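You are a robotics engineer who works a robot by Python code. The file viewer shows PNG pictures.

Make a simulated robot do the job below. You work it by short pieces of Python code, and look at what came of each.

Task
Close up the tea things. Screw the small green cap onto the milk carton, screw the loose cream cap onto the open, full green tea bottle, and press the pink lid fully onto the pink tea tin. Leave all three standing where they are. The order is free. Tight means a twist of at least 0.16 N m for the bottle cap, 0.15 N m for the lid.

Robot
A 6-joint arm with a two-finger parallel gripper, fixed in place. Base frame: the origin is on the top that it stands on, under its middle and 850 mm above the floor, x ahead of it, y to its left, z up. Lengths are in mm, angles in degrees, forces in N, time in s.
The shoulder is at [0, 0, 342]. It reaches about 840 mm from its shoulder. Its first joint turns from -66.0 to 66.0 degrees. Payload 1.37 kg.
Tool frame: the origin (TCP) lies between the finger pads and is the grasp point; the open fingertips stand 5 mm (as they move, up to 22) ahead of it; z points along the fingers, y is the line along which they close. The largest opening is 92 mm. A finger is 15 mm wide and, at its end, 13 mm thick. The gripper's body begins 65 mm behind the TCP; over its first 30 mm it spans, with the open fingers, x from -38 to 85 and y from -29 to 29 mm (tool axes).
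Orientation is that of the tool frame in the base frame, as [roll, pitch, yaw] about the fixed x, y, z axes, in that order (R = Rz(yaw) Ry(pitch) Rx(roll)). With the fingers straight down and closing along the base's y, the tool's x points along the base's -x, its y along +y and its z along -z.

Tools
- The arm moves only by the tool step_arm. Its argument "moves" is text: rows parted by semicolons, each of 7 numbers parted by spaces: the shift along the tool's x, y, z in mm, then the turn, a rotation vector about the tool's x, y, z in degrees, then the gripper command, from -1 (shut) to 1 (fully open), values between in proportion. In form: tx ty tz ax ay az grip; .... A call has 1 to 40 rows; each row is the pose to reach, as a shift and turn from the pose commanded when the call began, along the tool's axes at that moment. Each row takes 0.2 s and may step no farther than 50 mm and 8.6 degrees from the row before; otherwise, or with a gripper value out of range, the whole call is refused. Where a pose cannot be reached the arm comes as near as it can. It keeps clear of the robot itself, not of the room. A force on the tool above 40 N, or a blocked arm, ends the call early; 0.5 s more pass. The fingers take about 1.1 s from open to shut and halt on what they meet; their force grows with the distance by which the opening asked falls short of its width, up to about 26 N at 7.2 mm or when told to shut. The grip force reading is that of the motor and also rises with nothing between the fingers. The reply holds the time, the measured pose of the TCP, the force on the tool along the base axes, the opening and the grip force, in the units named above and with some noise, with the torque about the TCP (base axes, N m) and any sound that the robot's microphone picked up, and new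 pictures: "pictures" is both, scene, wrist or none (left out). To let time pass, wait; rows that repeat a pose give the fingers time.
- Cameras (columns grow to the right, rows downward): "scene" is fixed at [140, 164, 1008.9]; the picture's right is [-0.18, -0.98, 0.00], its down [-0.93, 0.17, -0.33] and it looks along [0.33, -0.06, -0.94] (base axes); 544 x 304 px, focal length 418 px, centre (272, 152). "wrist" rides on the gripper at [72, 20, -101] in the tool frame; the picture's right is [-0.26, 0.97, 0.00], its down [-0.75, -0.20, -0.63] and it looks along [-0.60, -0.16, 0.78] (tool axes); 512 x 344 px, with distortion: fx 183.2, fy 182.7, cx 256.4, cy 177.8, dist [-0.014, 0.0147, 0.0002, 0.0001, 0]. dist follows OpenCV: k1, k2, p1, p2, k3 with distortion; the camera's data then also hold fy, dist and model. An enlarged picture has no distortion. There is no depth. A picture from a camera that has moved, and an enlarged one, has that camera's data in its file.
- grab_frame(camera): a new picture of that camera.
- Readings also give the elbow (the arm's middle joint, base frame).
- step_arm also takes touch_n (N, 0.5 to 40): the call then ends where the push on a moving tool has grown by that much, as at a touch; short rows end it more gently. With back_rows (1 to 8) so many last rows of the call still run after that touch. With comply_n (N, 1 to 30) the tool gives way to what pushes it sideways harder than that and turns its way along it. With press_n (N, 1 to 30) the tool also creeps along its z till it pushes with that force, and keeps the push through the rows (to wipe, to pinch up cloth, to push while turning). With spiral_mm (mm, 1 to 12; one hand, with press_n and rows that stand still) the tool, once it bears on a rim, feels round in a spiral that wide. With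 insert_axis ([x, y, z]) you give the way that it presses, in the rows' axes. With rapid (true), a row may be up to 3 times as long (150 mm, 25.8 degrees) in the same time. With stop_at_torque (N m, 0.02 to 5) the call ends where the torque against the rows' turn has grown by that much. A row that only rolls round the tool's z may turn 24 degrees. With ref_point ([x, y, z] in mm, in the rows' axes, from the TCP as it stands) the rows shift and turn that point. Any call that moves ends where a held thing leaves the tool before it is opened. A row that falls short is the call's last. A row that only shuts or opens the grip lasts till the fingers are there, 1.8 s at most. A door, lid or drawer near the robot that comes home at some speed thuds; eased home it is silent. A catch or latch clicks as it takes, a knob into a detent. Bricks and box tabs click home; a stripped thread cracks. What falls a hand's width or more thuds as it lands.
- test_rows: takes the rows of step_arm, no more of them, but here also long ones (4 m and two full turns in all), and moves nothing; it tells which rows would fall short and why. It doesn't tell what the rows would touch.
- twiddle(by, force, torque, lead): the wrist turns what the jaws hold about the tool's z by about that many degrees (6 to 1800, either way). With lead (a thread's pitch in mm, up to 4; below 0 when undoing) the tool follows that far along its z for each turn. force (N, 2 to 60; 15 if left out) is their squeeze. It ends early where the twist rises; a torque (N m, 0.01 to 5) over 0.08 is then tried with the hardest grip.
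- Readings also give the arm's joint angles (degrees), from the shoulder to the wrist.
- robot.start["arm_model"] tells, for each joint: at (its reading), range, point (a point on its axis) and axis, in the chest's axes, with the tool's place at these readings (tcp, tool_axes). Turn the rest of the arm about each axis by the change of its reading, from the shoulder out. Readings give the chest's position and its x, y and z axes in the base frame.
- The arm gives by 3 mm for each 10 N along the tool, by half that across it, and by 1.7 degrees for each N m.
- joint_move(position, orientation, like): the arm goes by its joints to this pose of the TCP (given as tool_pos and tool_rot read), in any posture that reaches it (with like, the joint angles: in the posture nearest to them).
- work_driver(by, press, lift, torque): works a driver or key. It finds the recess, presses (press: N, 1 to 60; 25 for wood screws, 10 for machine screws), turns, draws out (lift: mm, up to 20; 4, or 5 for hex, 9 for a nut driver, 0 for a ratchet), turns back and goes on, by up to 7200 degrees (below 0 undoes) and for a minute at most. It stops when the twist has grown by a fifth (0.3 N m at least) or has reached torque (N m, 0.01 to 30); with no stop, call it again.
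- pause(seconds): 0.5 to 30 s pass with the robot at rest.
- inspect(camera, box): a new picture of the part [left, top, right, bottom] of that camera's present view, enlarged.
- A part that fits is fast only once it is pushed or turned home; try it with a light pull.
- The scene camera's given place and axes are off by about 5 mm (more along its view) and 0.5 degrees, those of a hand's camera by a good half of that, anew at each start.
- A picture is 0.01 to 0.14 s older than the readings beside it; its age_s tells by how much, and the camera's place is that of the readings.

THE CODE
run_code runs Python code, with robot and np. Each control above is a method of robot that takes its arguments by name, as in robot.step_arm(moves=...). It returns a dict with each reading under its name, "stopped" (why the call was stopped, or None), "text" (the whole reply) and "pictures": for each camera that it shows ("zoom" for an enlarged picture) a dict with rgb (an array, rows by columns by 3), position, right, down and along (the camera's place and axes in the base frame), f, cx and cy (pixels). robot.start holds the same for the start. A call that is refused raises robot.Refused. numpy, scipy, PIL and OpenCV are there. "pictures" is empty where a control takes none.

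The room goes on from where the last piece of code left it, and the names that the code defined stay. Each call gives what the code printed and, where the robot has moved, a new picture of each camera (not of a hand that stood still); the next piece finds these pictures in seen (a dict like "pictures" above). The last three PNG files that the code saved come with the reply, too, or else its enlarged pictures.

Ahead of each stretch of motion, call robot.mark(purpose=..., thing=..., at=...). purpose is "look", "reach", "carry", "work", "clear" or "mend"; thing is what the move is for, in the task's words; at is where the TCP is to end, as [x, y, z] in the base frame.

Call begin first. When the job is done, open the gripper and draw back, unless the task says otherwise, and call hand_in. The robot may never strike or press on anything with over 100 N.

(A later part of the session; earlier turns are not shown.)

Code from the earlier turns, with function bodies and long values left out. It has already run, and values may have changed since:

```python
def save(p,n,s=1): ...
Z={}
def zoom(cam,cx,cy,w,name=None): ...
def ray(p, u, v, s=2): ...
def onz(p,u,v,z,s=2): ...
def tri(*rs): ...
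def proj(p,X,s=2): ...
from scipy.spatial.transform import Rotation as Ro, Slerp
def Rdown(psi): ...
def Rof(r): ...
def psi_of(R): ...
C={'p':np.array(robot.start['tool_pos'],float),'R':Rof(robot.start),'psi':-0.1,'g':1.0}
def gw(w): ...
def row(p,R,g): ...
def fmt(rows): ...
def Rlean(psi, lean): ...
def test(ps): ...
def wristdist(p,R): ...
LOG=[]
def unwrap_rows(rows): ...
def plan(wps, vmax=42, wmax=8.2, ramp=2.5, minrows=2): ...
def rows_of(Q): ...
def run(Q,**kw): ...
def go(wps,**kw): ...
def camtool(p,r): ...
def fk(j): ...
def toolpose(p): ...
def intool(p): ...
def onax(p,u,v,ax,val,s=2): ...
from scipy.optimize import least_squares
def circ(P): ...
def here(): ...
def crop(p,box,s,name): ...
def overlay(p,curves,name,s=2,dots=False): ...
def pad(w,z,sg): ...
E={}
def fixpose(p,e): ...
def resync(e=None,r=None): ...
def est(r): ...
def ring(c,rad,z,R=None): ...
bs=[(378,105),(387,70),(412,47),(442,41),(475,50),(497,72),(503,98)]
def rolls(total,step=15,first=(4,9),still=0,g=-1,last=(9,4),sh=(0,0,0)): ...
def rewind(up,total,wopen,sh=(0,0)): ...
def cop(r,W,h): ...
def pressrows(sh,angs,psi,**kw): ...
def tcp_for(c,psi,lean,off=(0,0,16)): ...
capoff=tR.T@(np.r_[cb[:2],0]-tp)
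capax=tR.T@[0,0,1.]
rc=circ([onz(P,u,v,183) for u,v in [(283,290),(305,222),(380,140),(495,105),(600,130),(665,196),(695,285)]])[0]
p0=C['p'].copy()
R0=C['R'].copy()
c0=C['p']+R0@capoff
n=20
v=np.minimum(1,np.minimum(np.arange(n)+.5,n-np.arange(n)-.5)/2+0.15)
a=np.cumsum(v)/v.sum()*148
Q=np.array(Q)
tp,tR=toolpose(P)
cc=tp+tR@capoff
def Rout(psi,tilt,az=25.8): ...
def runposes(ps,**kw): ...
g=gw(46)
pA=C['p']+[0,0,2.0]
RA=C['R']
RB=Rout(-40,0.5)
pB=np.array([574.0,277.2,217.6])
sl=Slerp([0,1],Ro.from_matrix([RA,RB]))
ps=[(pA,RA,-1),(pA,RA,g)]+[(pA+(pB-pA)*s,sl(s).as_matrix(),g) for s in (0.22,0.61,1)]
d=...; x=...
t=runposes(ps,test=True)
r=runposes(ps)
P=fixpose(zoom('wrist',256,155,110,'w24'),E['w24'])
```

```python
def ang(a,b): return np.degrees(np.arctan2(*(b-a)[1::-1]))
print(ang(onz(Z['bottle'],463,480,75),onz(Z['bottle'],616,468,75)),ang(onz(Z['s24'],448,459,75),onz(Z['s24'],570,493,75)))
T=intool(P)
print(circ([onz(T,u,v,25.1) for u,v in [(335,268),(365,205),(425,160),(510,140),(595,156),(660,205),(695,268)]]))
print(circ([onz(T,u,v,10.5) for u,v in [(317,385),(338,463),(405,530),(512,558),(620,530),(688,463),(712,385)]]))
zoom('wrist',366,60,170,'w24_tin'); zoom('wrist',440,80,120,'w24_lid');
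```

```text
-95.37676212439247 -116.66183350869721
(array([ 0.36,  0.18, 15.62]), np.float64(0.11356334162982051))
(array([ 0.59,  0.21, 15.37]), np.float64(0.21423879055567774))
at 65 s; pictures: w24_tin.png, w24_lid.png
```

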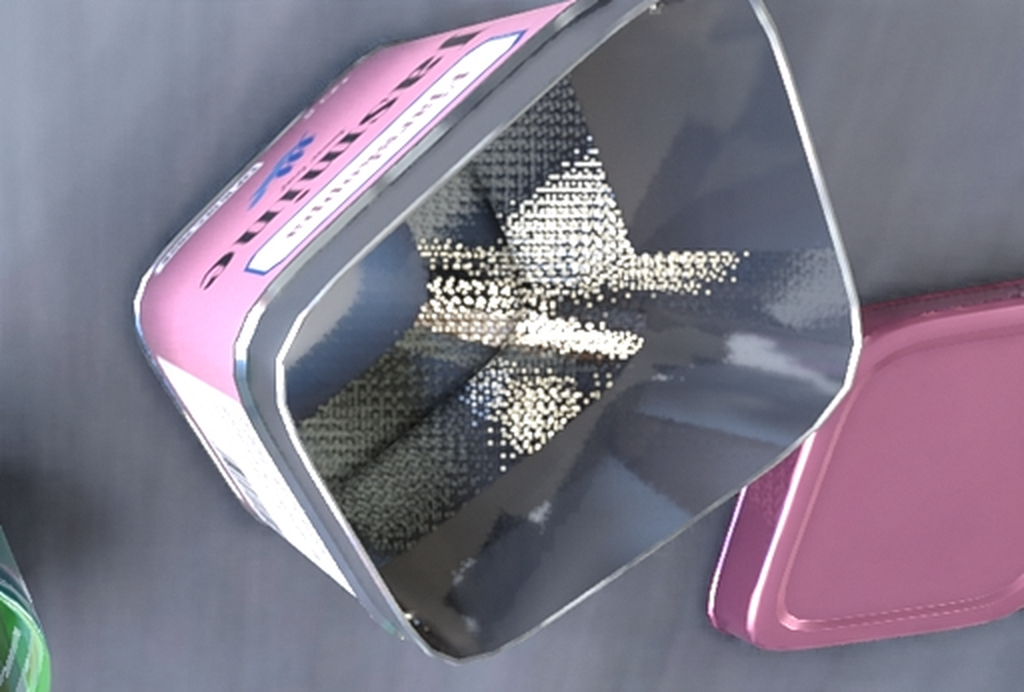

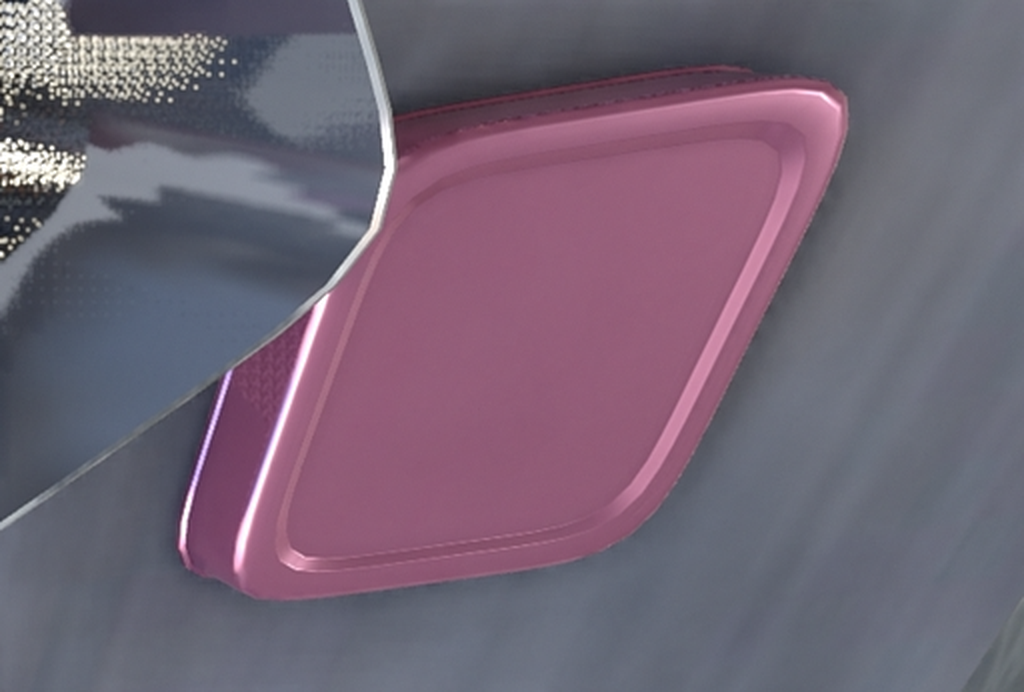

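```python
robot.mark(purpose='work',thing='cream cap',at=[574,277.2,214])
r=robot.step_arm(moves='0 0 0 0 0 0 -1'); print(r['grip_width'],r['force'],r['moment'])
r=pressrows((0,0),[0,0,0,0,0],187,press_n=16); E['w25']=est(r); print(cop(r,5.3,0.217))
```

```text
30.3 [-0.4, 0.4, -0.4] [0.02, -0.04, 0.0]
clock: 67.2
tool_pos: [573.9, 277.1, 216.9]
tool_rot: [-179.8, -0.5, 7.0]
force: [-3.1, -0.7, 16.3]
mean force: [-1.81, -0.73, 12.87]
moment: [-0.01, 0.16, -0.05]
grip_width: 30.3
gripper_force: 26.1
joint angles: [-25.8, 73.3, 0.0, 23.8, 0.1, 82.3, -161.3]
elbow: [316.3, 152.2, 414.9]
joints allow a turn about the tool's z of: [330.0, -10.0]
chest position: [0.4, 0.4, 342.1]
chest axes: [[1.0, 0.0, 0.0002], [0.0, 1.0, 0.0001], [-0.0002, -0.0001, 1.0]]
est [573.45 277.16 217.59] cam [573.18 276.76 218.07] fk [573.55 277.54 217.4 ] cmd [574.  277.2 217.6] psi -172.92 zaxis [  0.54   0.32 -57.3 ]
[12.81  8.17]
at 67 s; pictures: scene, wrist
```

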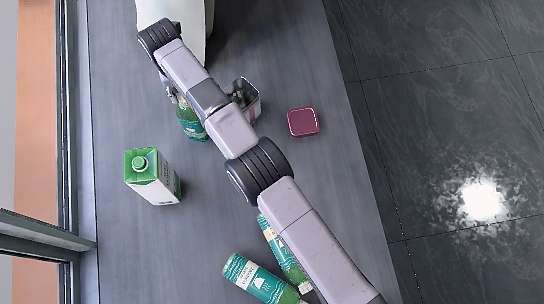

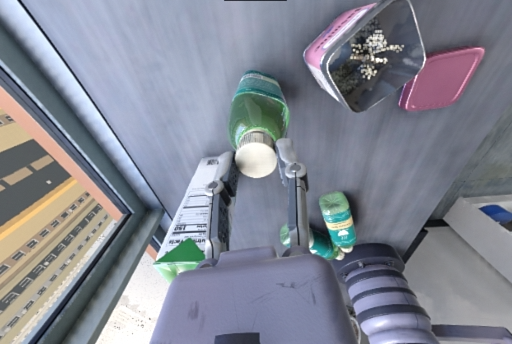

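```python
sh=Rdown(187).T@np.array([-0.7,-0.3,0])
r=robot.step_arm(moves=rolls(180,step=12,first=(3,8),last=(8,4),still=1,sh=sh),press_n=18,stop_at_torque=0.13); LOG.append(r); print(r['text'])
E['w26']=est(r); print(cop(r,5.3,0.217))
zoom('wrist',256,125,170,'w26'); zoom('scene',195,116,100,'s26');
```

```text
clock: 71.4
tool_pos: [573.8, 277.4, 215.4]
tool_rot: [179.8, 0.9, -172.7]
force: [0.5, 1.5, 19.0]
moment: [-0.16, 0.06, 0.01]
grip_width: 30.3
gripper_force: 26.3
joint angles: [-25.9, 72.4, 0.0, 26.3, -0.2, 80.4, 18.5]
elbow: [314.9, 153.4, 423.4]
joints allow a turn about the tool's z of: [150.0, -190.0]
chest position: [0.4, 0.4, 342.1]
chest axes: [[1.0, 0.0, 0.0003], [0.0, 1.0, 0.0001], [-0.0003, -0.0001, 1.0]]
est [572.9  277.19 215.43] cam [572.16 276.75 215.89] fk [573.26 277.52 215.03] cmd [574.  277.2 217.6] psi 7.27 zaxis [  0.94   0.22 -57.29]
[ -6.93 -19.98]
at 71 s; pictures: scene, wrist, w26.png, s26.png
```

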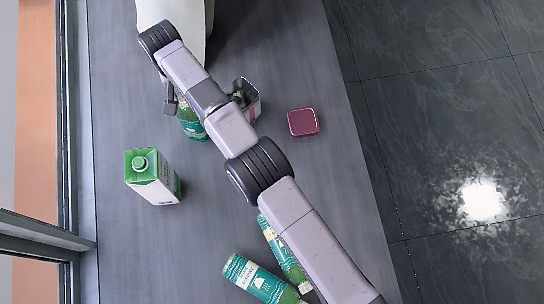

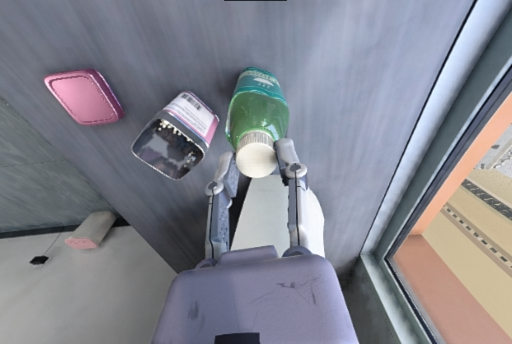

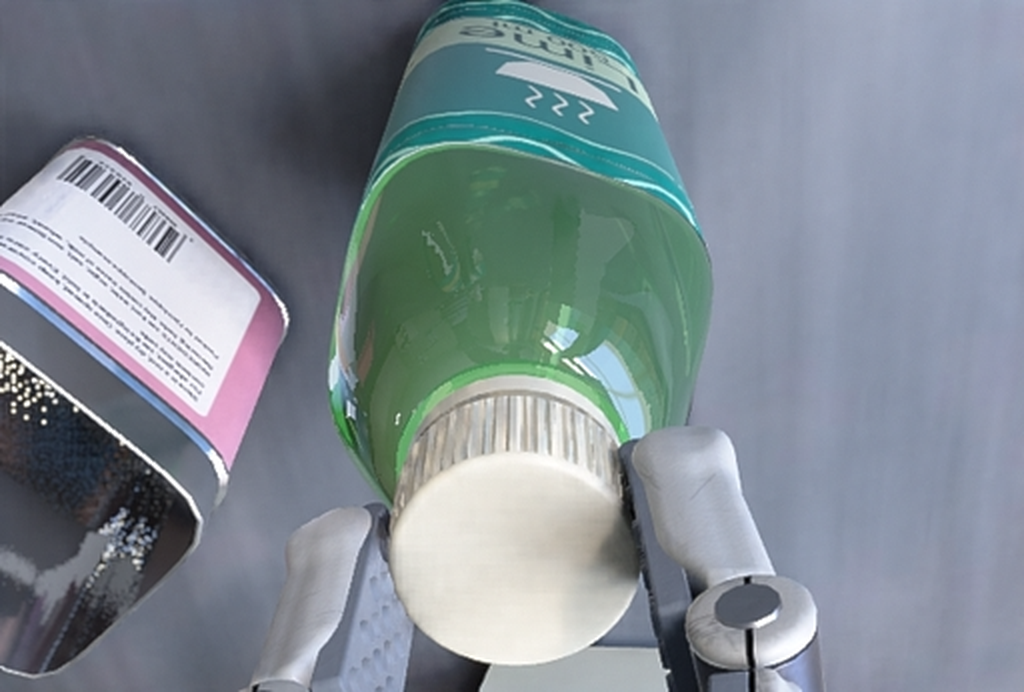

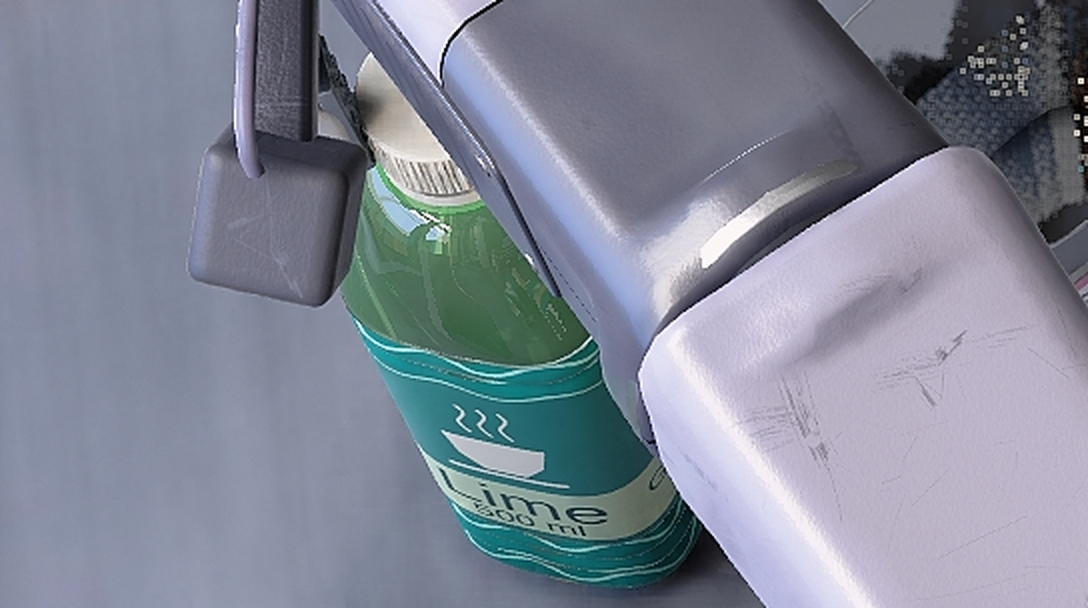

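```python
zoom('wrist',174,136,136,'w26_tin'); zoom('wrist',84,97,110,'w26_lid')
sh=Rdown(7).T@np.array([0.0,0.4,0])
r=robot.step_arm(moves=rolls(148,step=9,first=(3,6),last=(6,3),sh=sh),press_n=18,stop_at_torque=0.12); LOG.append(r); print(r['text'])
E['w27']=est(r); print(cop(r,5.3,0.215))
zoom('scene',195,116,100,'s27');
```

```text
clock: 75.2
tool_pos: [572.6, 278.4, 213.7]
tool_rot: [179.5, -0.2, 61.7]
force: [0.5, 0.1, 1.1]
moment: [-0.02, 0.06, 0.01]
grip_width: 30.3
gripper_force: 25.6
joint angles: [-25.9, 73.2, 0.0, 24.7, -0.3, 81.6, 144.3]
elbow: [316.3, 154.4, 416.8]
joints allow a turn about the tool's z of: [20.0, -310.0]
chest position: [0.5, 0.4, 342.1]
chest axes: [[1.0, 0.0, 0.0], [0.0, 1.0, 0.0], [0.0, 0.0, 1.0]]
stopped in row 17: the torque grew by the amount asked; the commanded pose is now the measured one
est [572.98 276.62 214.13] cam [572.86 275.49 214.36] fk [573.2  277.05 214.06] cmd [574.  277.2 217.6] psi -118.27 zaxis [  0.57  -0.08 -57.3 ]
[-26.17  -6.48]
at 75 s; pictures: scene, wrist, w26_tin.png, w26_lid.png, s27.png
```

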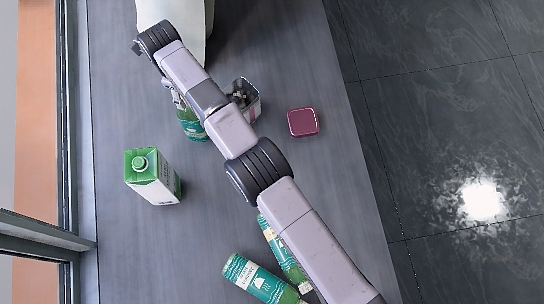

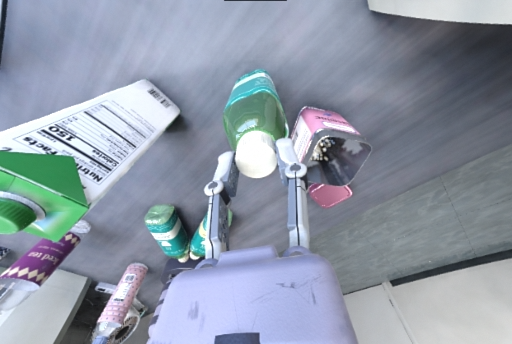

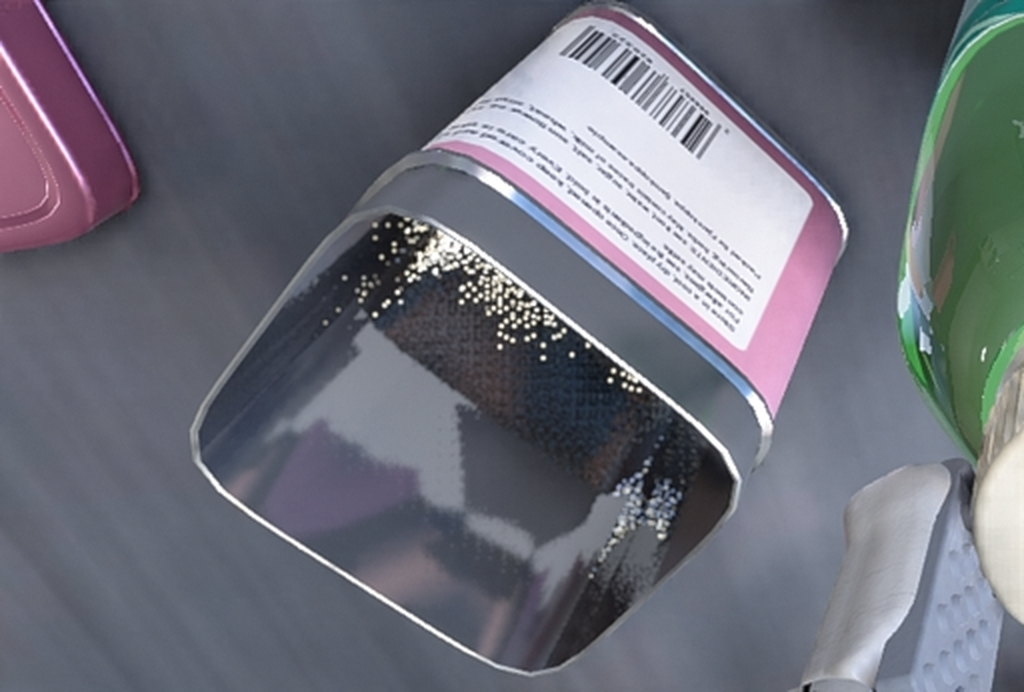

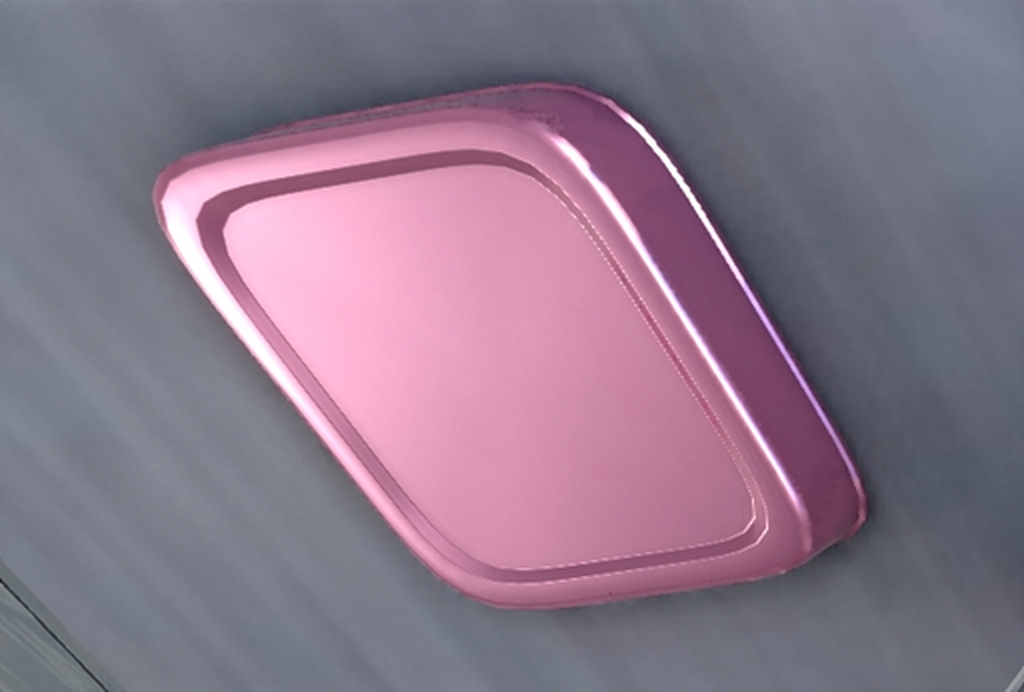

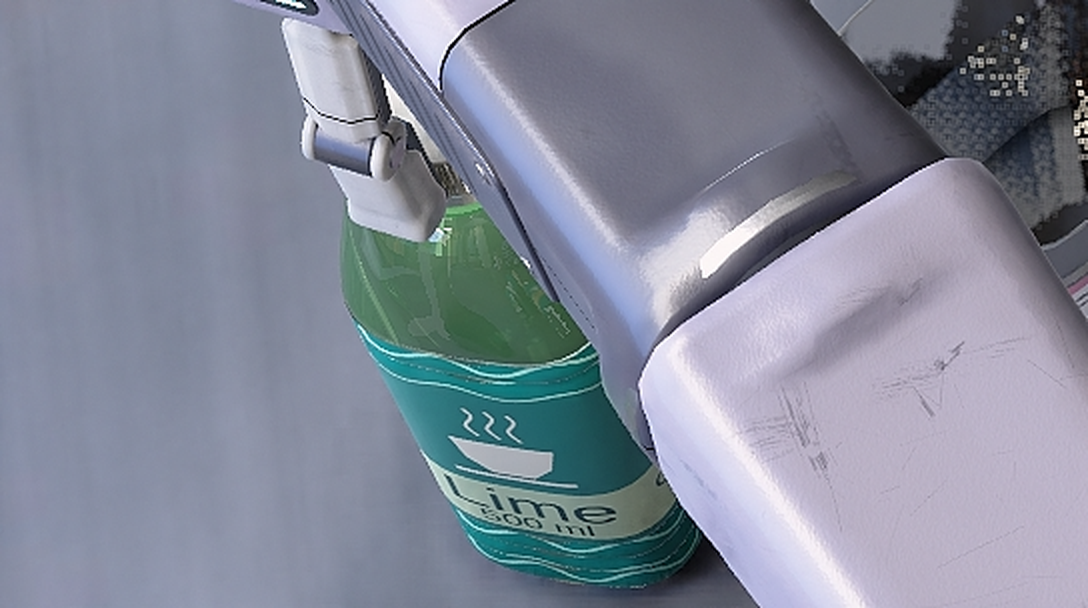

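```python
zoom('wrist',334,145,126,'w27_tin')
r=pressrows((-0.9,-0.3),[0]*7,-118.3,press_n=26); E['w28']=est(r); print(cop(r,5.3,0.214))
```

```text
clock: 76.9
tool_pos: [572.8, 278.6, 213.5]
tool_rot: [179.1, -0.6, 61.8]
force: [-2.1, -2.4, 25.2]
mean force: [-2.85, -1.92, 23.6]
moment: [-0.13, 0.16, 0.01]
grip_width: 30.3
gripper_force: 26.1
joint angles: [-25.9, 72.3, 0.0, 26.9, -0.3, 79.8, 144.3]
elbow: [317.4, 151.8, 422.7]
joints allow a turn about the tool's z of: [20.0, -310.0]
chest position: [0.4, 0.4, 342.1]
chest axes: [[1.0, 0.0, 0.0004], [0.0, 1.0, 0.0002], [-0.0004, -0.0002, 1.0]]
est [573.1  276.98 213.98] cam [572.89 276.18 215.05] fk [573.4  277.14 213.18] cmd [574.  277.2 217.6] psi -118.31 zaxis [  1.12   0.07 -57.29]
[15.57  9.72]
at 77 s; pictures: scene, wrist, w27_tin.png
```

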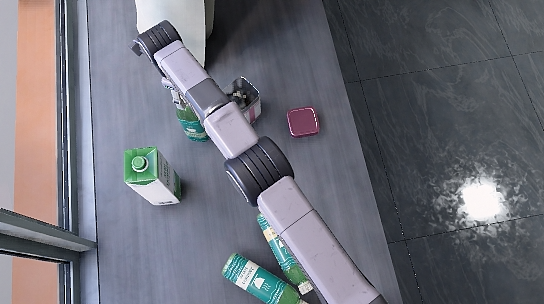

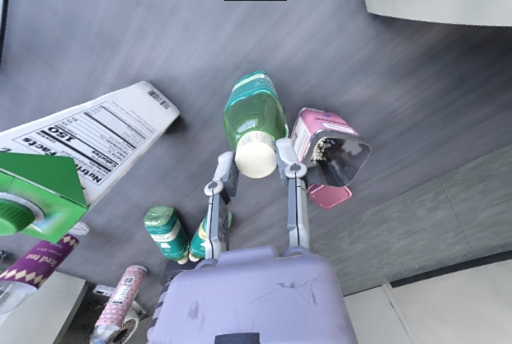

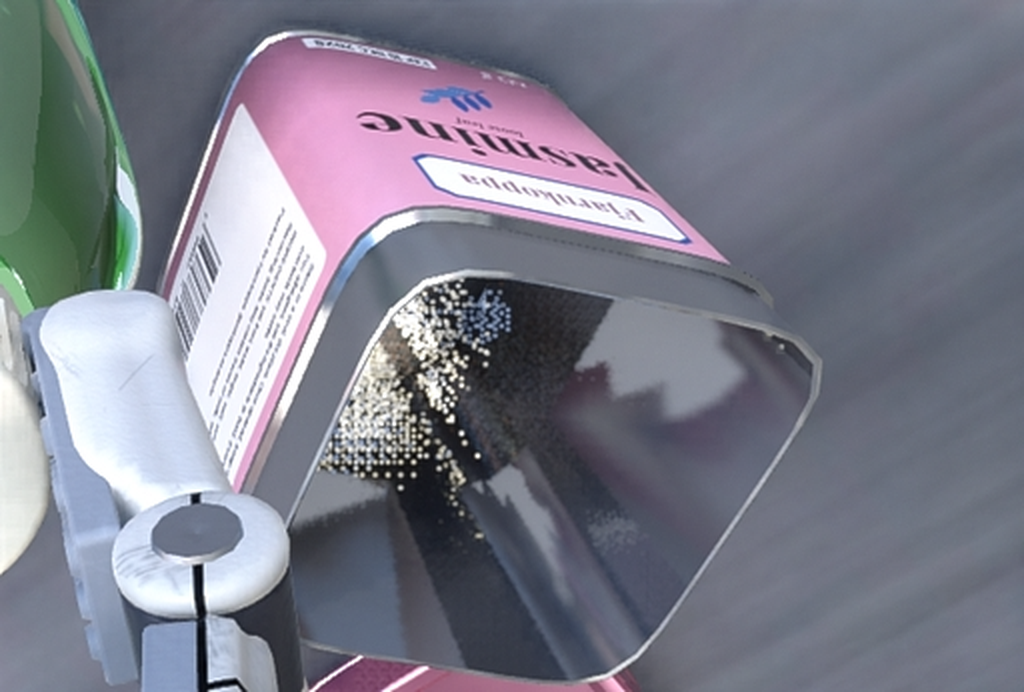

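```python
r=pressrows((-0.55,-0.4),[0,0,1,2.3,3.6,4.9,6.2,7.5,8.8,10,10],-118.3,press_n=26,stop_at_torque=0.23); E['w29']=est(r); print(cop(r,5.3,0.214))
zoom('scene',195,116,100,'s29'); zoom('wrist',256,135,110,'w29');
```

```text
clock: 80.9
tool_pos: [573.3, 278.2, 212.2]
tool_rot: [179.5, -0.9, 55.0]
force: [0.0, -0.4, 1.2]
moment: [-0.01, 0.1, 0.03]
grip_width: 29.9
gripper_force: 26.5
joint angles: [-25.9, 72.5, 0.0, 26.6, 0.0, 80.0, 150.9]
elbow: [317.7, 152.3, 421.0]
joints allow a turn about the tool's z of: [20.0, -320.0]
chest position: [0.5, 0.4, 342.1]
chest axes: [[1.0, 0.0, 0.0], [0.0, 1.0, 0.0], [0.0, 0.0, 1.0]]
stopped in row 9: the torque grew by the amount asked; the commanded pose is now the measured one
est [573.09 277.9  212.63] cam [573.21 277.64 213.01] fk [572.92 278.03 212.44] cmd [574.  277.2 217.6] psi -125.06 zaxis [  0.84   0.43 -57.29]
[-15.38  11.63]
at 81 s; pictures: scene, wrist, s29.png, w29.png
```

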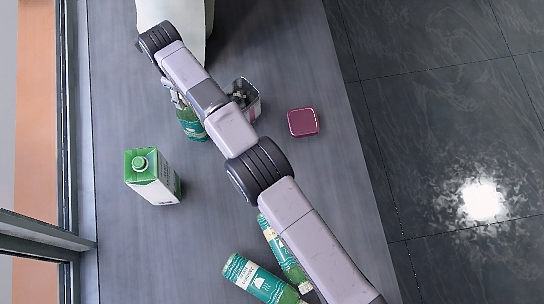

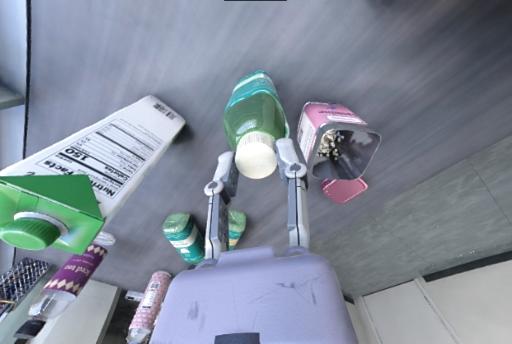

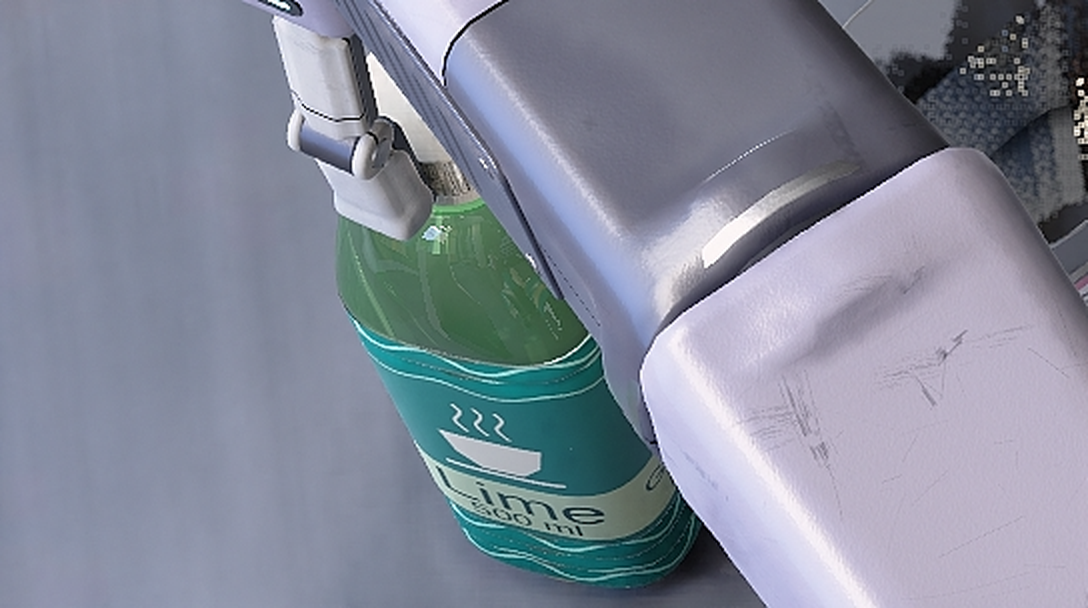

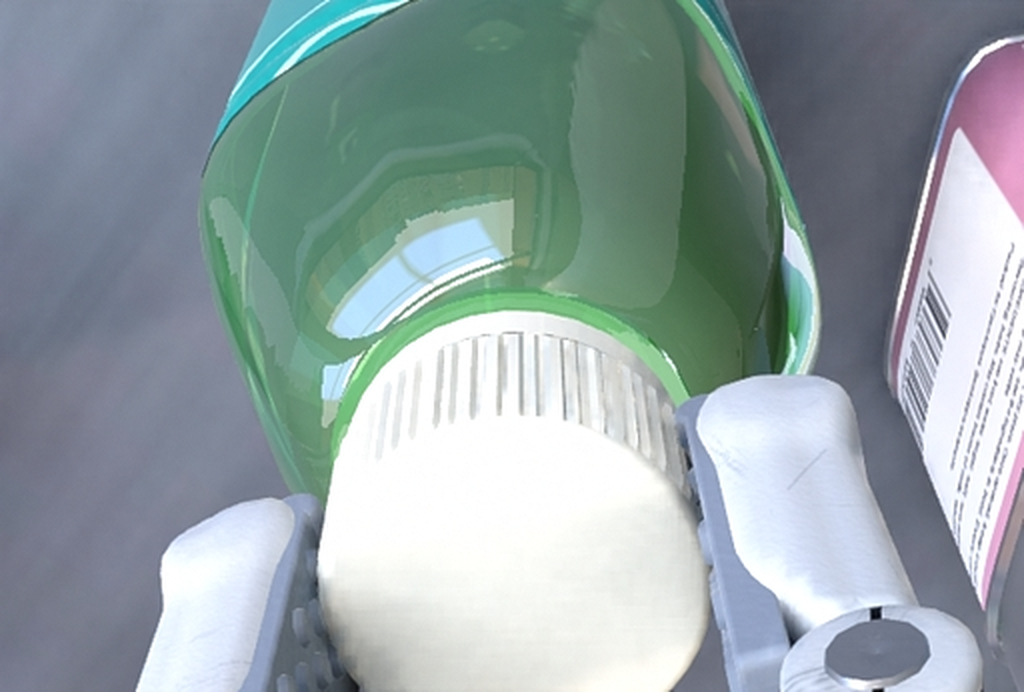

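```python
def sdf(P,cx,cy,th,a,rc,b=None):
    b=a if b is None else b
    c,s=np.cos(np.radians(th)),np.sin(np.radians(th)); D=np.array(P)[:,:2]-[cx,cy]
    q=np.abs(np.c_[D@[c,s],D@[-s,c]])-[a-rc,b-rc]
    return np.linalg.norm(np.maximum(q,0),axis=1)+np.minimum(q.max(1),0)-rc
def rsq(cx,cy,th,a,rc,z):
    pts=[]
    for k in range(4):
        for t in np.linspace(0,90,8):
            an=np.radians(k*90+t); cc=np.radians(k*90+45)
            pts.append(np.sqrt(2)*(a-rc)*np.array([np.cos(cc),np.sin(cc)])+rc*np.array([np.cos(an),np.sin(an)]))
    pts.append(pts[0]); c,s=np.cos(np.radians(th)),np.sin(np.radians(th))
    X=np.array(pts)@np.array([[c,s],[-s,c]])+[cx,cy]; return np.c_[X,np.full(len(X),z)]
TV={'w26':(fixpose(Z['w26_tin'],E['w26']),[(194,440),(203,412),(250,337),(300,268),(333,230),(380,209),(430,222),(500,272),(580,334),(660,397),(720,450),(737,485),(727,520),(680,573),(620,630),(570,661),(532,673),(490,662),(420,622),(340,573),(260,519),(215,485)]),
'w27':(fixpose(Z['w27_tin'],E['w27']),[(292,520),(330,432),(370,350),(400,305),(430,282),(480,273),(560,285),(650,303),(740,321),(795,338),(817,365),(812,405),(770,470),(720,543),(670,615),(635,657),(600,680),(540,680),(450,670),(370,655),(305,643)]),
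'w24':(fixpose(Z['w24_tin'],E['w24']),[(281,370),(292,330),(320,290),(400,218),(500,128),(600,36),(640,8),(757,5),(790,90),(825,200),(850,290),(856,345),(835,405),(780,456),(700,516),(600,584),(520,637),(460,661),(420,640),(380,580),(330,498),(290,428)]),
'w0':(Z['w_tin'],[(426,485),(440,447),(520,393),(600,339),(690,281),(740,262),(770,280),(805,340),(838,400),(838,435),(780,482),(700,534),(620,583),(570,609),(535,616),(505,597),(465,548)]),
'w16':(fixpose(Z['w16_tin'],E['w16']),[(30,42),(100,90),(160,170),(215,300),(280,465),(335,610),(350,675),(100,658)])}
def fitsq(views,x0,fixz=None):
    def f(x):
        z=x[5] if fixz is None else fixz
        return np.concatenate([sdf([onz(p,u,v,z) for u,v in pts],*x[:5]) for p,pts in views]+[[1e-4*(x[5]-x0[5])]])
    s=least_squares(f,x0); return s.x,round(float(np.sqrt(np.mean(s.fun**2))),2)
TIN,e=fitsq(list(TV.values()),[603,157,35,33,10,113]); print('tin',TIN,e)
for k in ('w26','w27','w24','w0'): print(k,fitsq([TV[k]],TIN,TIN[5]))
L1=fixpose(Z['w1_lid'],[420.8,-9.6,74.5]); L26=fixpose(Z['w26_lid'],E['w26']); L24=fixpose(Z['w24_lid'],E['w24'])
LB=[(L1,[(215,190),(300,155),(400,122),(500,92),(580,80),(640,92),(690,132),(740,205),(800,303),(860,402),(885,460)]),(L26,[(290,122),(400,101),(500,86),(560,84),(620,107),(670,163),(730,262),(800,375),(850,455),(867,500)])]
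LT=[(L1,[(137,280),(160,337),(230,412),(320,505),(410,593),(460,624),(520,628),(620,615),(720,596),(810,570)]),(L26,[(153,198),(175,255),(250,352),(340,465),(430,571),(490,606),(560,607),(680,592),(790,571)]),(L24,[(848,115),(825,185),(760,320),(690,458),(650,520),(600,551),(500,572),(380,590),(270,600)])]
def f(x): return np.concatenate([sdf([onz(p,u,v,0.5) for u,v in pts],*x[:5]) for p,pts in LB]+[sdf([onz(p,u,v,x[5]) for u,v in pts],*x[:3],x[3]-0.7,x[4]) for p,pts in LT])
s=least_squares(f,[547,8,0,36,12,18]); LID=s.x; print('lid',LID,np.sqrt(np.mean(s.fun**2)))
overlay(TV['w26'][0],[rsq(*TIN),rsq(*TIN[:3],TIN[3]+1,TIN[4]+1,TIN[5]-18),rsq(*TIN[:3],TIN[3]+1,TIN[4]+1,0)],'o1')
overlay(L1,[rsq(*LID[:5],0.5),rsq(*LID[:3],LID[3]-.7,LID[4],LID[5])],'o2')
```

```text
tin [606.24 159.34  34.72  36.22  13.44 114.3 ] 1.1
w26 (array([605.25, 159.8 ,  34.81,  36.27,  15.05, 114.3 ]), 0.49)
w27 (array([607.53, 158.09,  34.84,  36.2 ,  13.37, 114.3 ]), 0.24)
w24 (array([607.29, 158.57,  34.63,  36.11,  13.9 , 114.3 ]), 0.27)
w0 (array([605.44, 160.83,  34.41,  35.8 ,  12.21, 114.3 ]), 0.35)
lid [549.76   9.52   0.03  38.72  14.52  17.17] 0.9454618837600656
at 81 s; pictures: o1.png, o2.png
```

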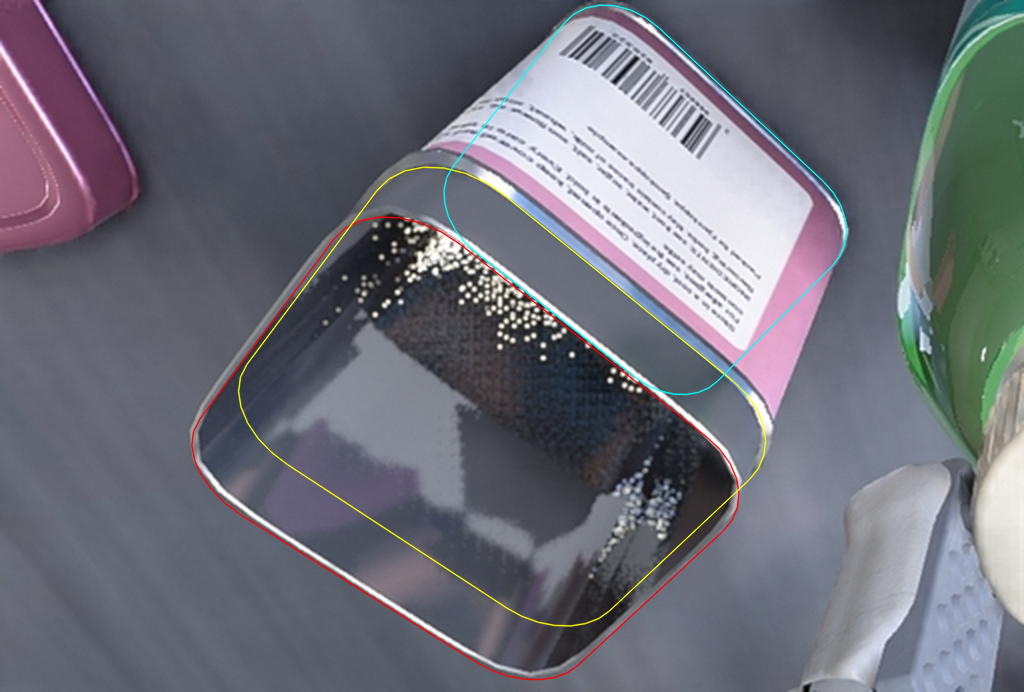

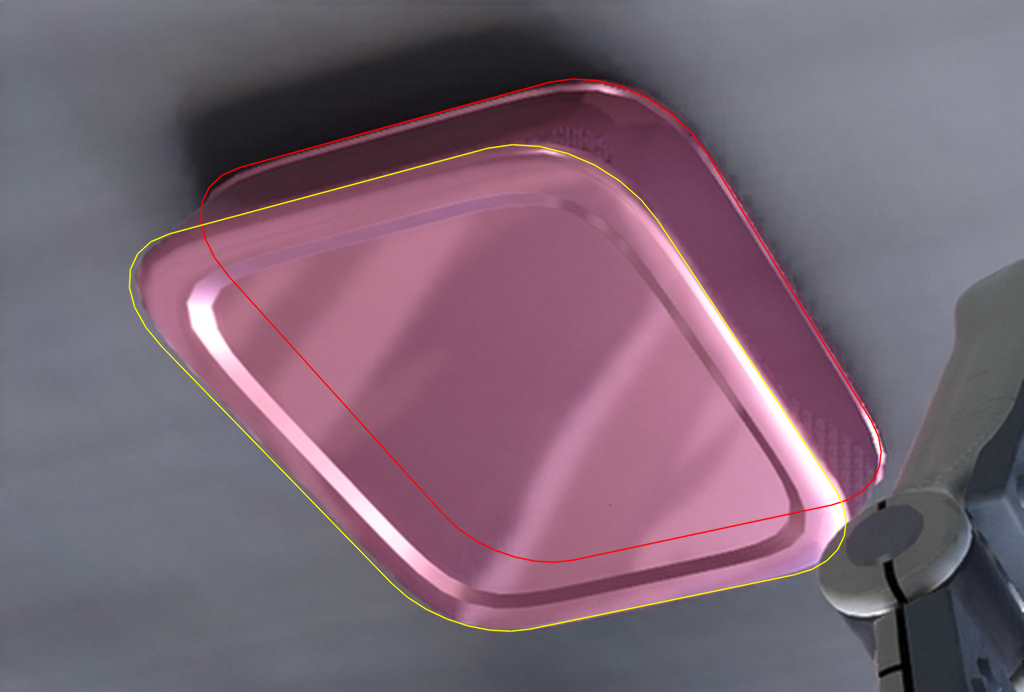

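```python
resync(E['w29']); C.update(psi=-125.06,lean=0,g=-1)
robot.mark(purpose='clear',thing='cream cap',at=[568,272,236])
r=robot.step_arm(moves='0 0 0 0 0 0 %.3f'%gw(62)); C['g']=gw(62); print(r['grip_width'],r['force'])
robot.mark(purpose='reach',thing='pink lid',at=[549.5,9.5,17.5])
Q=plan([(569,275,236,-115,0,1),(552,120,205,-55,0,1),(549.5,9.5,62,0,0,1)])
print(Q[:4],max(wristdist(q[:3],Rlean(q[3],q[4])) for q in Q)); t=robot.test_rows(moves=fmt(rows_of(Q)))['text']; print(t); assert 'every row' in t
r=run(Q); E['w30']=est(r)
zoom('wrist',256,132,170,'w30'); zoom('scene',195,116,100,'s30');
```

```text
62.4 [0.0, -0.2, -0.4]
[[ 572.09  277.68  219.62 -122.72    0.      0.54]
 [ 569.83  275.96  234.09 -117.24    0.      0.95]
 [ 567.02  270.3   235.66 -109.43    0.      1.  ]
 [ 564.2   257.    234.08 -101.61    0.      1.  ]] 639.9413552813268
every row is in reach
18 rows; cmd [549.5   9.5  62.    0.    0.    1. ]
clock: 85.7
tool_pos: [549.0, 10.1, 60.9]
tool_rot: [179.8, 0.0, 179.8]
force: [-0.1, 0.1, -0.4]
moment: [-0.03, -0.02, 0.0]
grip_width: 91.4
gripper_force: 0.0
joint angles: [-0.9, 67.8, 0.0, 71.6, 0.2, 40.6, 1.0]
elbow: [340.3, 6.2, 447.9]
joints allow a turn about the tool's z of: [170.0, -170.0]
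chest position: [0.5, 0.4, 342.1]
chest axes: [[1.0, 0.0, 0.0], [0.0, 1.0, 0.0], [0.0, 0.0, 1.0]]
est [549.     9.07  61.57] cam [548.12   8.76  62.1 ] fk [549.79   9.01  61.33] cmd [549.5   9.5  62. ] psi -0.27 zaxis [  0.07   0.22 -57.3 ]
at 86 s; pictures: scene, wrist, w30.png, s30.png
```

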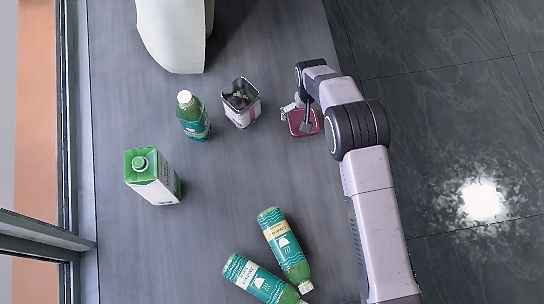

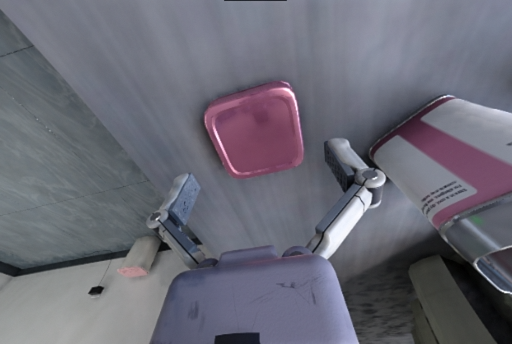

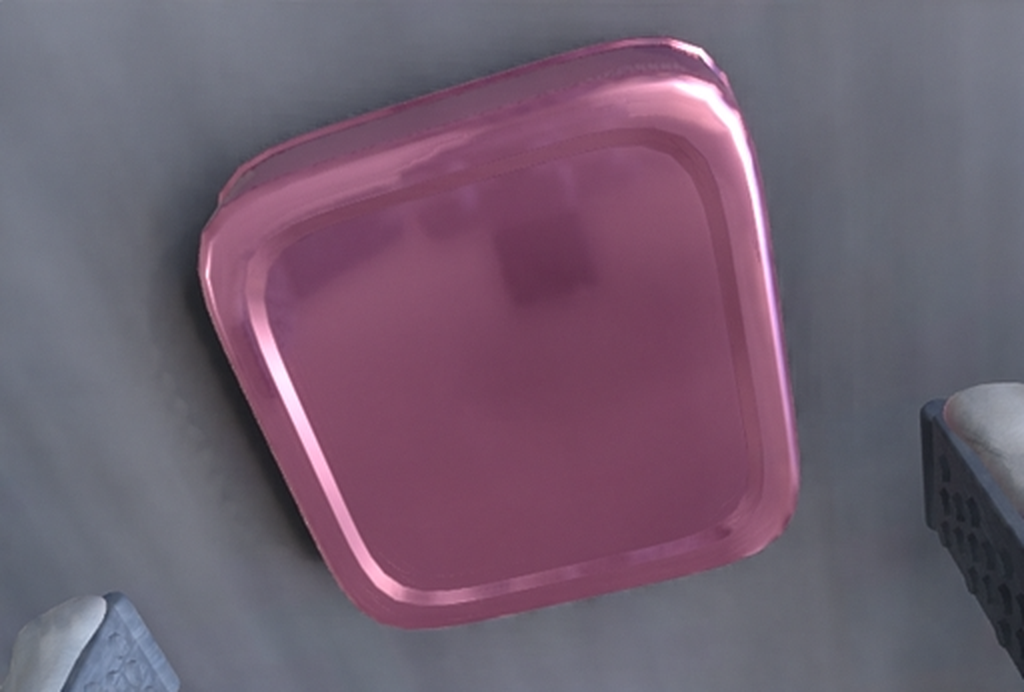

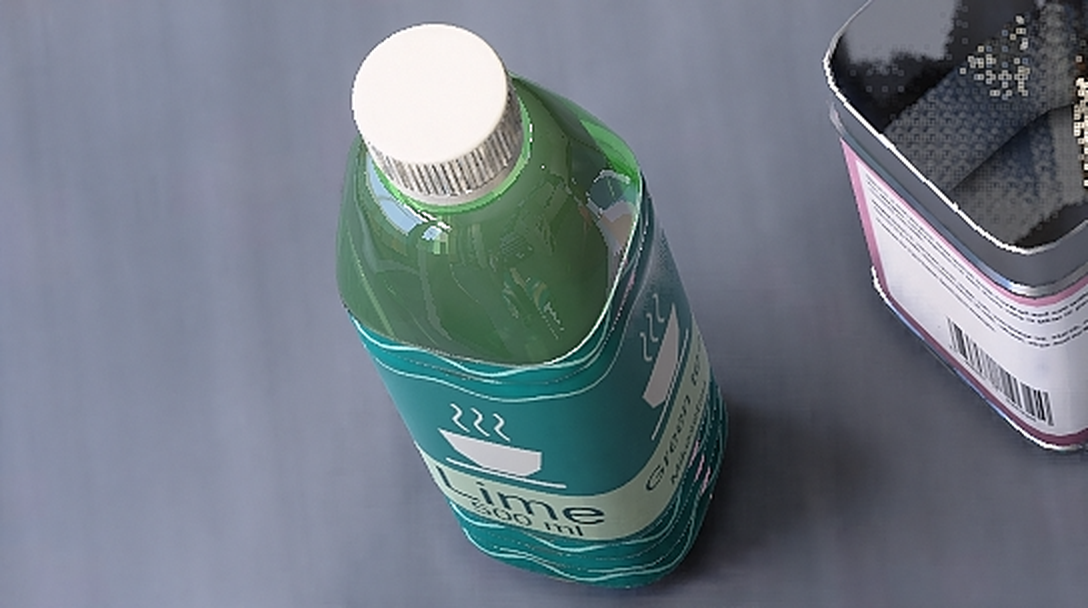

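```python
P=fixpose(Z['w30'],E['w30'])
lb=[(220,193),(240,166),(290,141),(400,104),(500,72),(600,44),(660,37),(705,52),(725,77)]
lt=[(200,245),(203,295),(240,385),(290,497),(330,577),(360,611),(410,630),(480,621),(580,599),(680,578),(750,557),(785,530),(800,475),(792,380),(776,275),(757,165)]
def f(x): return np.r_[sdf([onz(P,u,v,0.5) for u,v in lb],*x[:5]),sdf([onz(P,u,v,x[5]) for u,v in lt],*x[:3],x[3]-0.7,x[4])]
s=least_squares(f,LID); print(s.x,np.sqrt(np.mean(s.fun**2))); L=s.x
assert np.linalg.norm(L[:2]-LID[:2])<4 and abs(L[2])<3
resync(E['w30'])
Q=plan([(L[0],L[1]-0.4,17.5,L[2],0,1)],vmax=20)
Q=np.vstack([Q,np.r_[Q[-1,:5],-1]])
r=run(Q); E['w31']=est(r)
zoom('wrist',256,150,220,'w31');
```

```text
[549.82   9.99   0.17  39.19  15.03  16.63] 0.23032035844154258
6 rows; cmd [549.82   9.59  17.5    0.17   0.    -1.  ]
clock: 88.1
tool_pos: [550.4, 12.1, 16.8]
tool_rot: [-179.7, 0.0, -179.5]
force: [0.6, 0.5, 0.2]
moment: [-0.01, 0.01, -0.01]
grip_width: 81.7
gripper_force: 24.9
joint angles: [-1.3, 73.6, 0.0, 68.1, -0.6, 38.3, 1.3]
elbow: [352.4, 5.8, 414.3]
joints allow a turn about the tool's z of: [170.0, -170.0]
chest position: [0.5, 0.4, 342.1]
chest axes: [[1.0, 0.0, 0.0], [0.0, 1.0, 0.0], [0.0, 0.0, 1.0]]
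est [550.72  10.33  17.96] cam [550.66   8.71  18.4 ] fk [550.89  11.18  17.96] cmd [549.82   9.59  17.5 ] psi 0.36 zaxis [  0.08  -0.31 -57.3 ]
at 88 s; pictures: scene, wrist, w31.png
```

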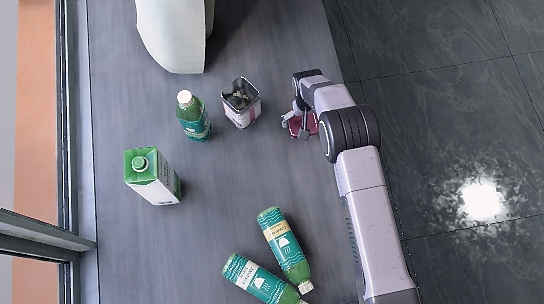

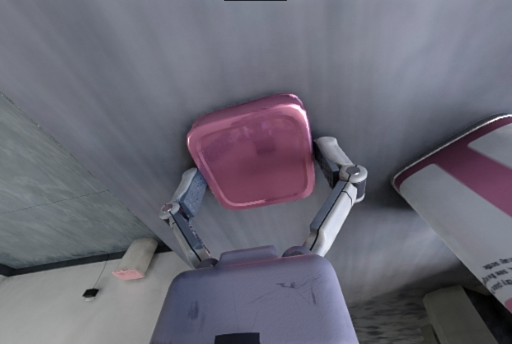

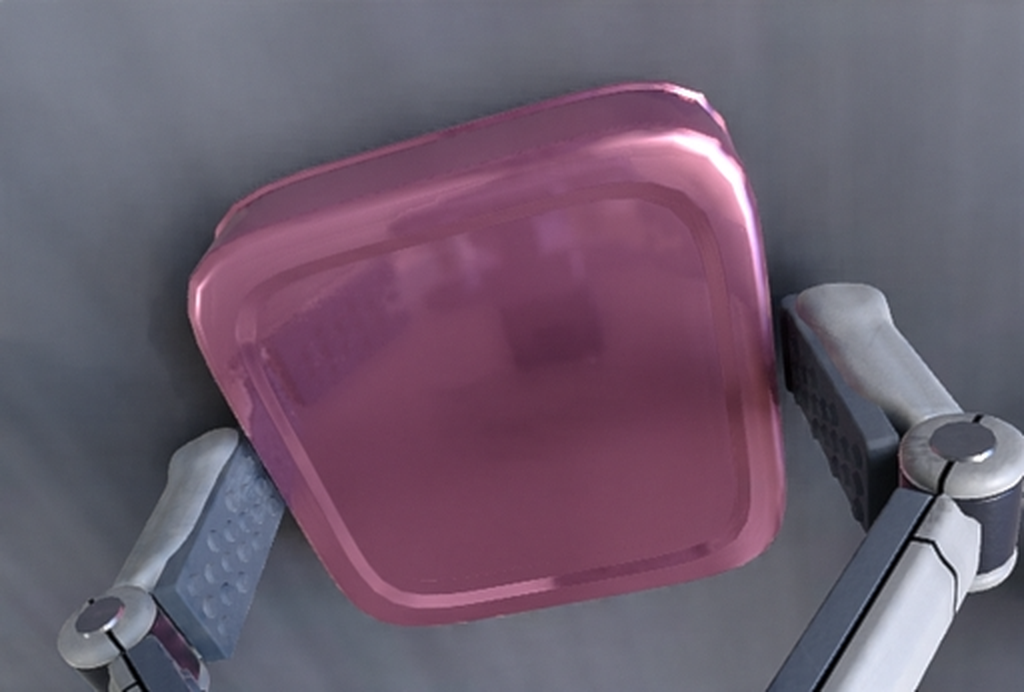

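```python
P=fixpose(Z['w31'],E['w31'])
lb=[(215,230),(232,206),(270,184),(350,157),(450,126),(550,97),(620,84),(670,83),(703,94),(726,122)]
lt=[(189,290),(191,330),(225,400),(270,478),(310,552),(345,603),(385,622),(450,624),(550,606),(650,588),(730,570),(770,548),(786,500),(782,410),(774,320),(761,220)]
s=least_squares(f,LID); print(s.x,np.sqrt(np.mean(s.fun**2))); L=s.x
tp,tR=toolpose(P); lidoff=tR.T@(np.r_[L[:2],0]-tp); lidR=tR.T@Ro.from_euler('z',L[2],degrees=True).as_matrix(); dpsi=psi_of(tR)-L[2]
print(lidoff,dpsi,lidR[:,2]*57.3)
resync(E['w31']); C['psi']=0.36
psiT=124.7+dpsi
pre=tcp_for([606.3,159.3,114.5+32],psiT,0,lidoff)
robot.mark(purpose='carry',thing='pink lid',at=[float(x) for x in pre-[0,0,48]])
Q=plan([(551,13,75,12,0,-1),(565,65,165,68,0,-1),(*pre,psiT,0,-1)])
print(Q); t=robot.test_rows(moves=fmt(rows_of(Q)))['text']; print(t); assert 'every row' in t
r=run(Q); E['w32']=est(r)
zoom('wrist',256,135,230,'w32'); zoom('scene',241,103,110,'s32');
```

```text
[550.01  10.46   0.39  39.45  15.08  16.39] 0.29226494374471784
[ 0.73  0.23 17.96] -0.030010672512814973 [ -0.07  -0.31 -57.3 ]
[[550.73  10.62  29.95   2.5    0.    -1.  ]
 [550.85  11.71  57.83   7.62   0.    -1.  ]
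 [551.19  14.3   84.18  15.42   0.    -1.  ]
 [552.06  18.61 103.93  23.23   0.    -1.  ]
 [553.47  24.53 121.69  31.03   0.    -1.  ]
 [555.34  31.74 137.    38.83   0.    -1.  ]
 [557.59  39.95 149.42  46.64   0.    -1.  ]
 [560.13  48.83 158.5   54.44   0.    -1.  ]
 [562.88  58.1  163.79  62.24   0.    -1.  ]
 [565.79  67.49 165.    70.05   0.    -1.  ]
 [569.43  77.74 165.    77.85   0.    -1.  ]
 [573.93  89.14 164.98  85.65   0.    -1.  ]
 [579.22 101.59 164.95  93.46   0.    -1.  ]
 [585.18 115.   164.89 101.26   0.    -1.  ]
 [591.7  129.27 164.79 109.06   0.    -1.  ]
 [598.71 144.32 164.65 116.87   0.    -1.  ]
 [603.83 155.25 164.52 122.33   0.    -1.  ]
 [606.07 160.03 164.46 124.67   0.    -1.  ]]
every row is in reach
18 rows; cmd [606.07 160.03 164.46 124.67   0.    -1.  ]
clock: 92.2
tool_pos: [604.8, 158.4, 164.9]
tool_rot: [180.0, -0.1, -55.2]
force: [-0.4, -0.9, 0.0]
moment: [0.01, -0.01, -0.01]
grip_width: 81.7
gripper_force: 25.8
joint angles: [-14.8, 72.1, 0.0, 37.1, -0.1, 70.8, -110.1]
elbow: [341.5, 90.7, 425.4]
joints allow a turn about the tool's z of: [280.0, -60.0]
chest position: [0.5, 0.4, 342.1]
chest axes: [[1.0, 0.0, 0.0], [0.0, 1.0, 0.0], [0.0, 0.0, 1.0]]
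est [605.39 159.56 165.29] cam [605.34 159.88 165.23] fk [605.63 159.65 165.48] cmd [606.07 160.03 164.46] psi 124.82 zaxis [ -0.18  -0.04 -57.3 ]
at 92 s; pictures: scene, wrist, w32.png, s32.png
```

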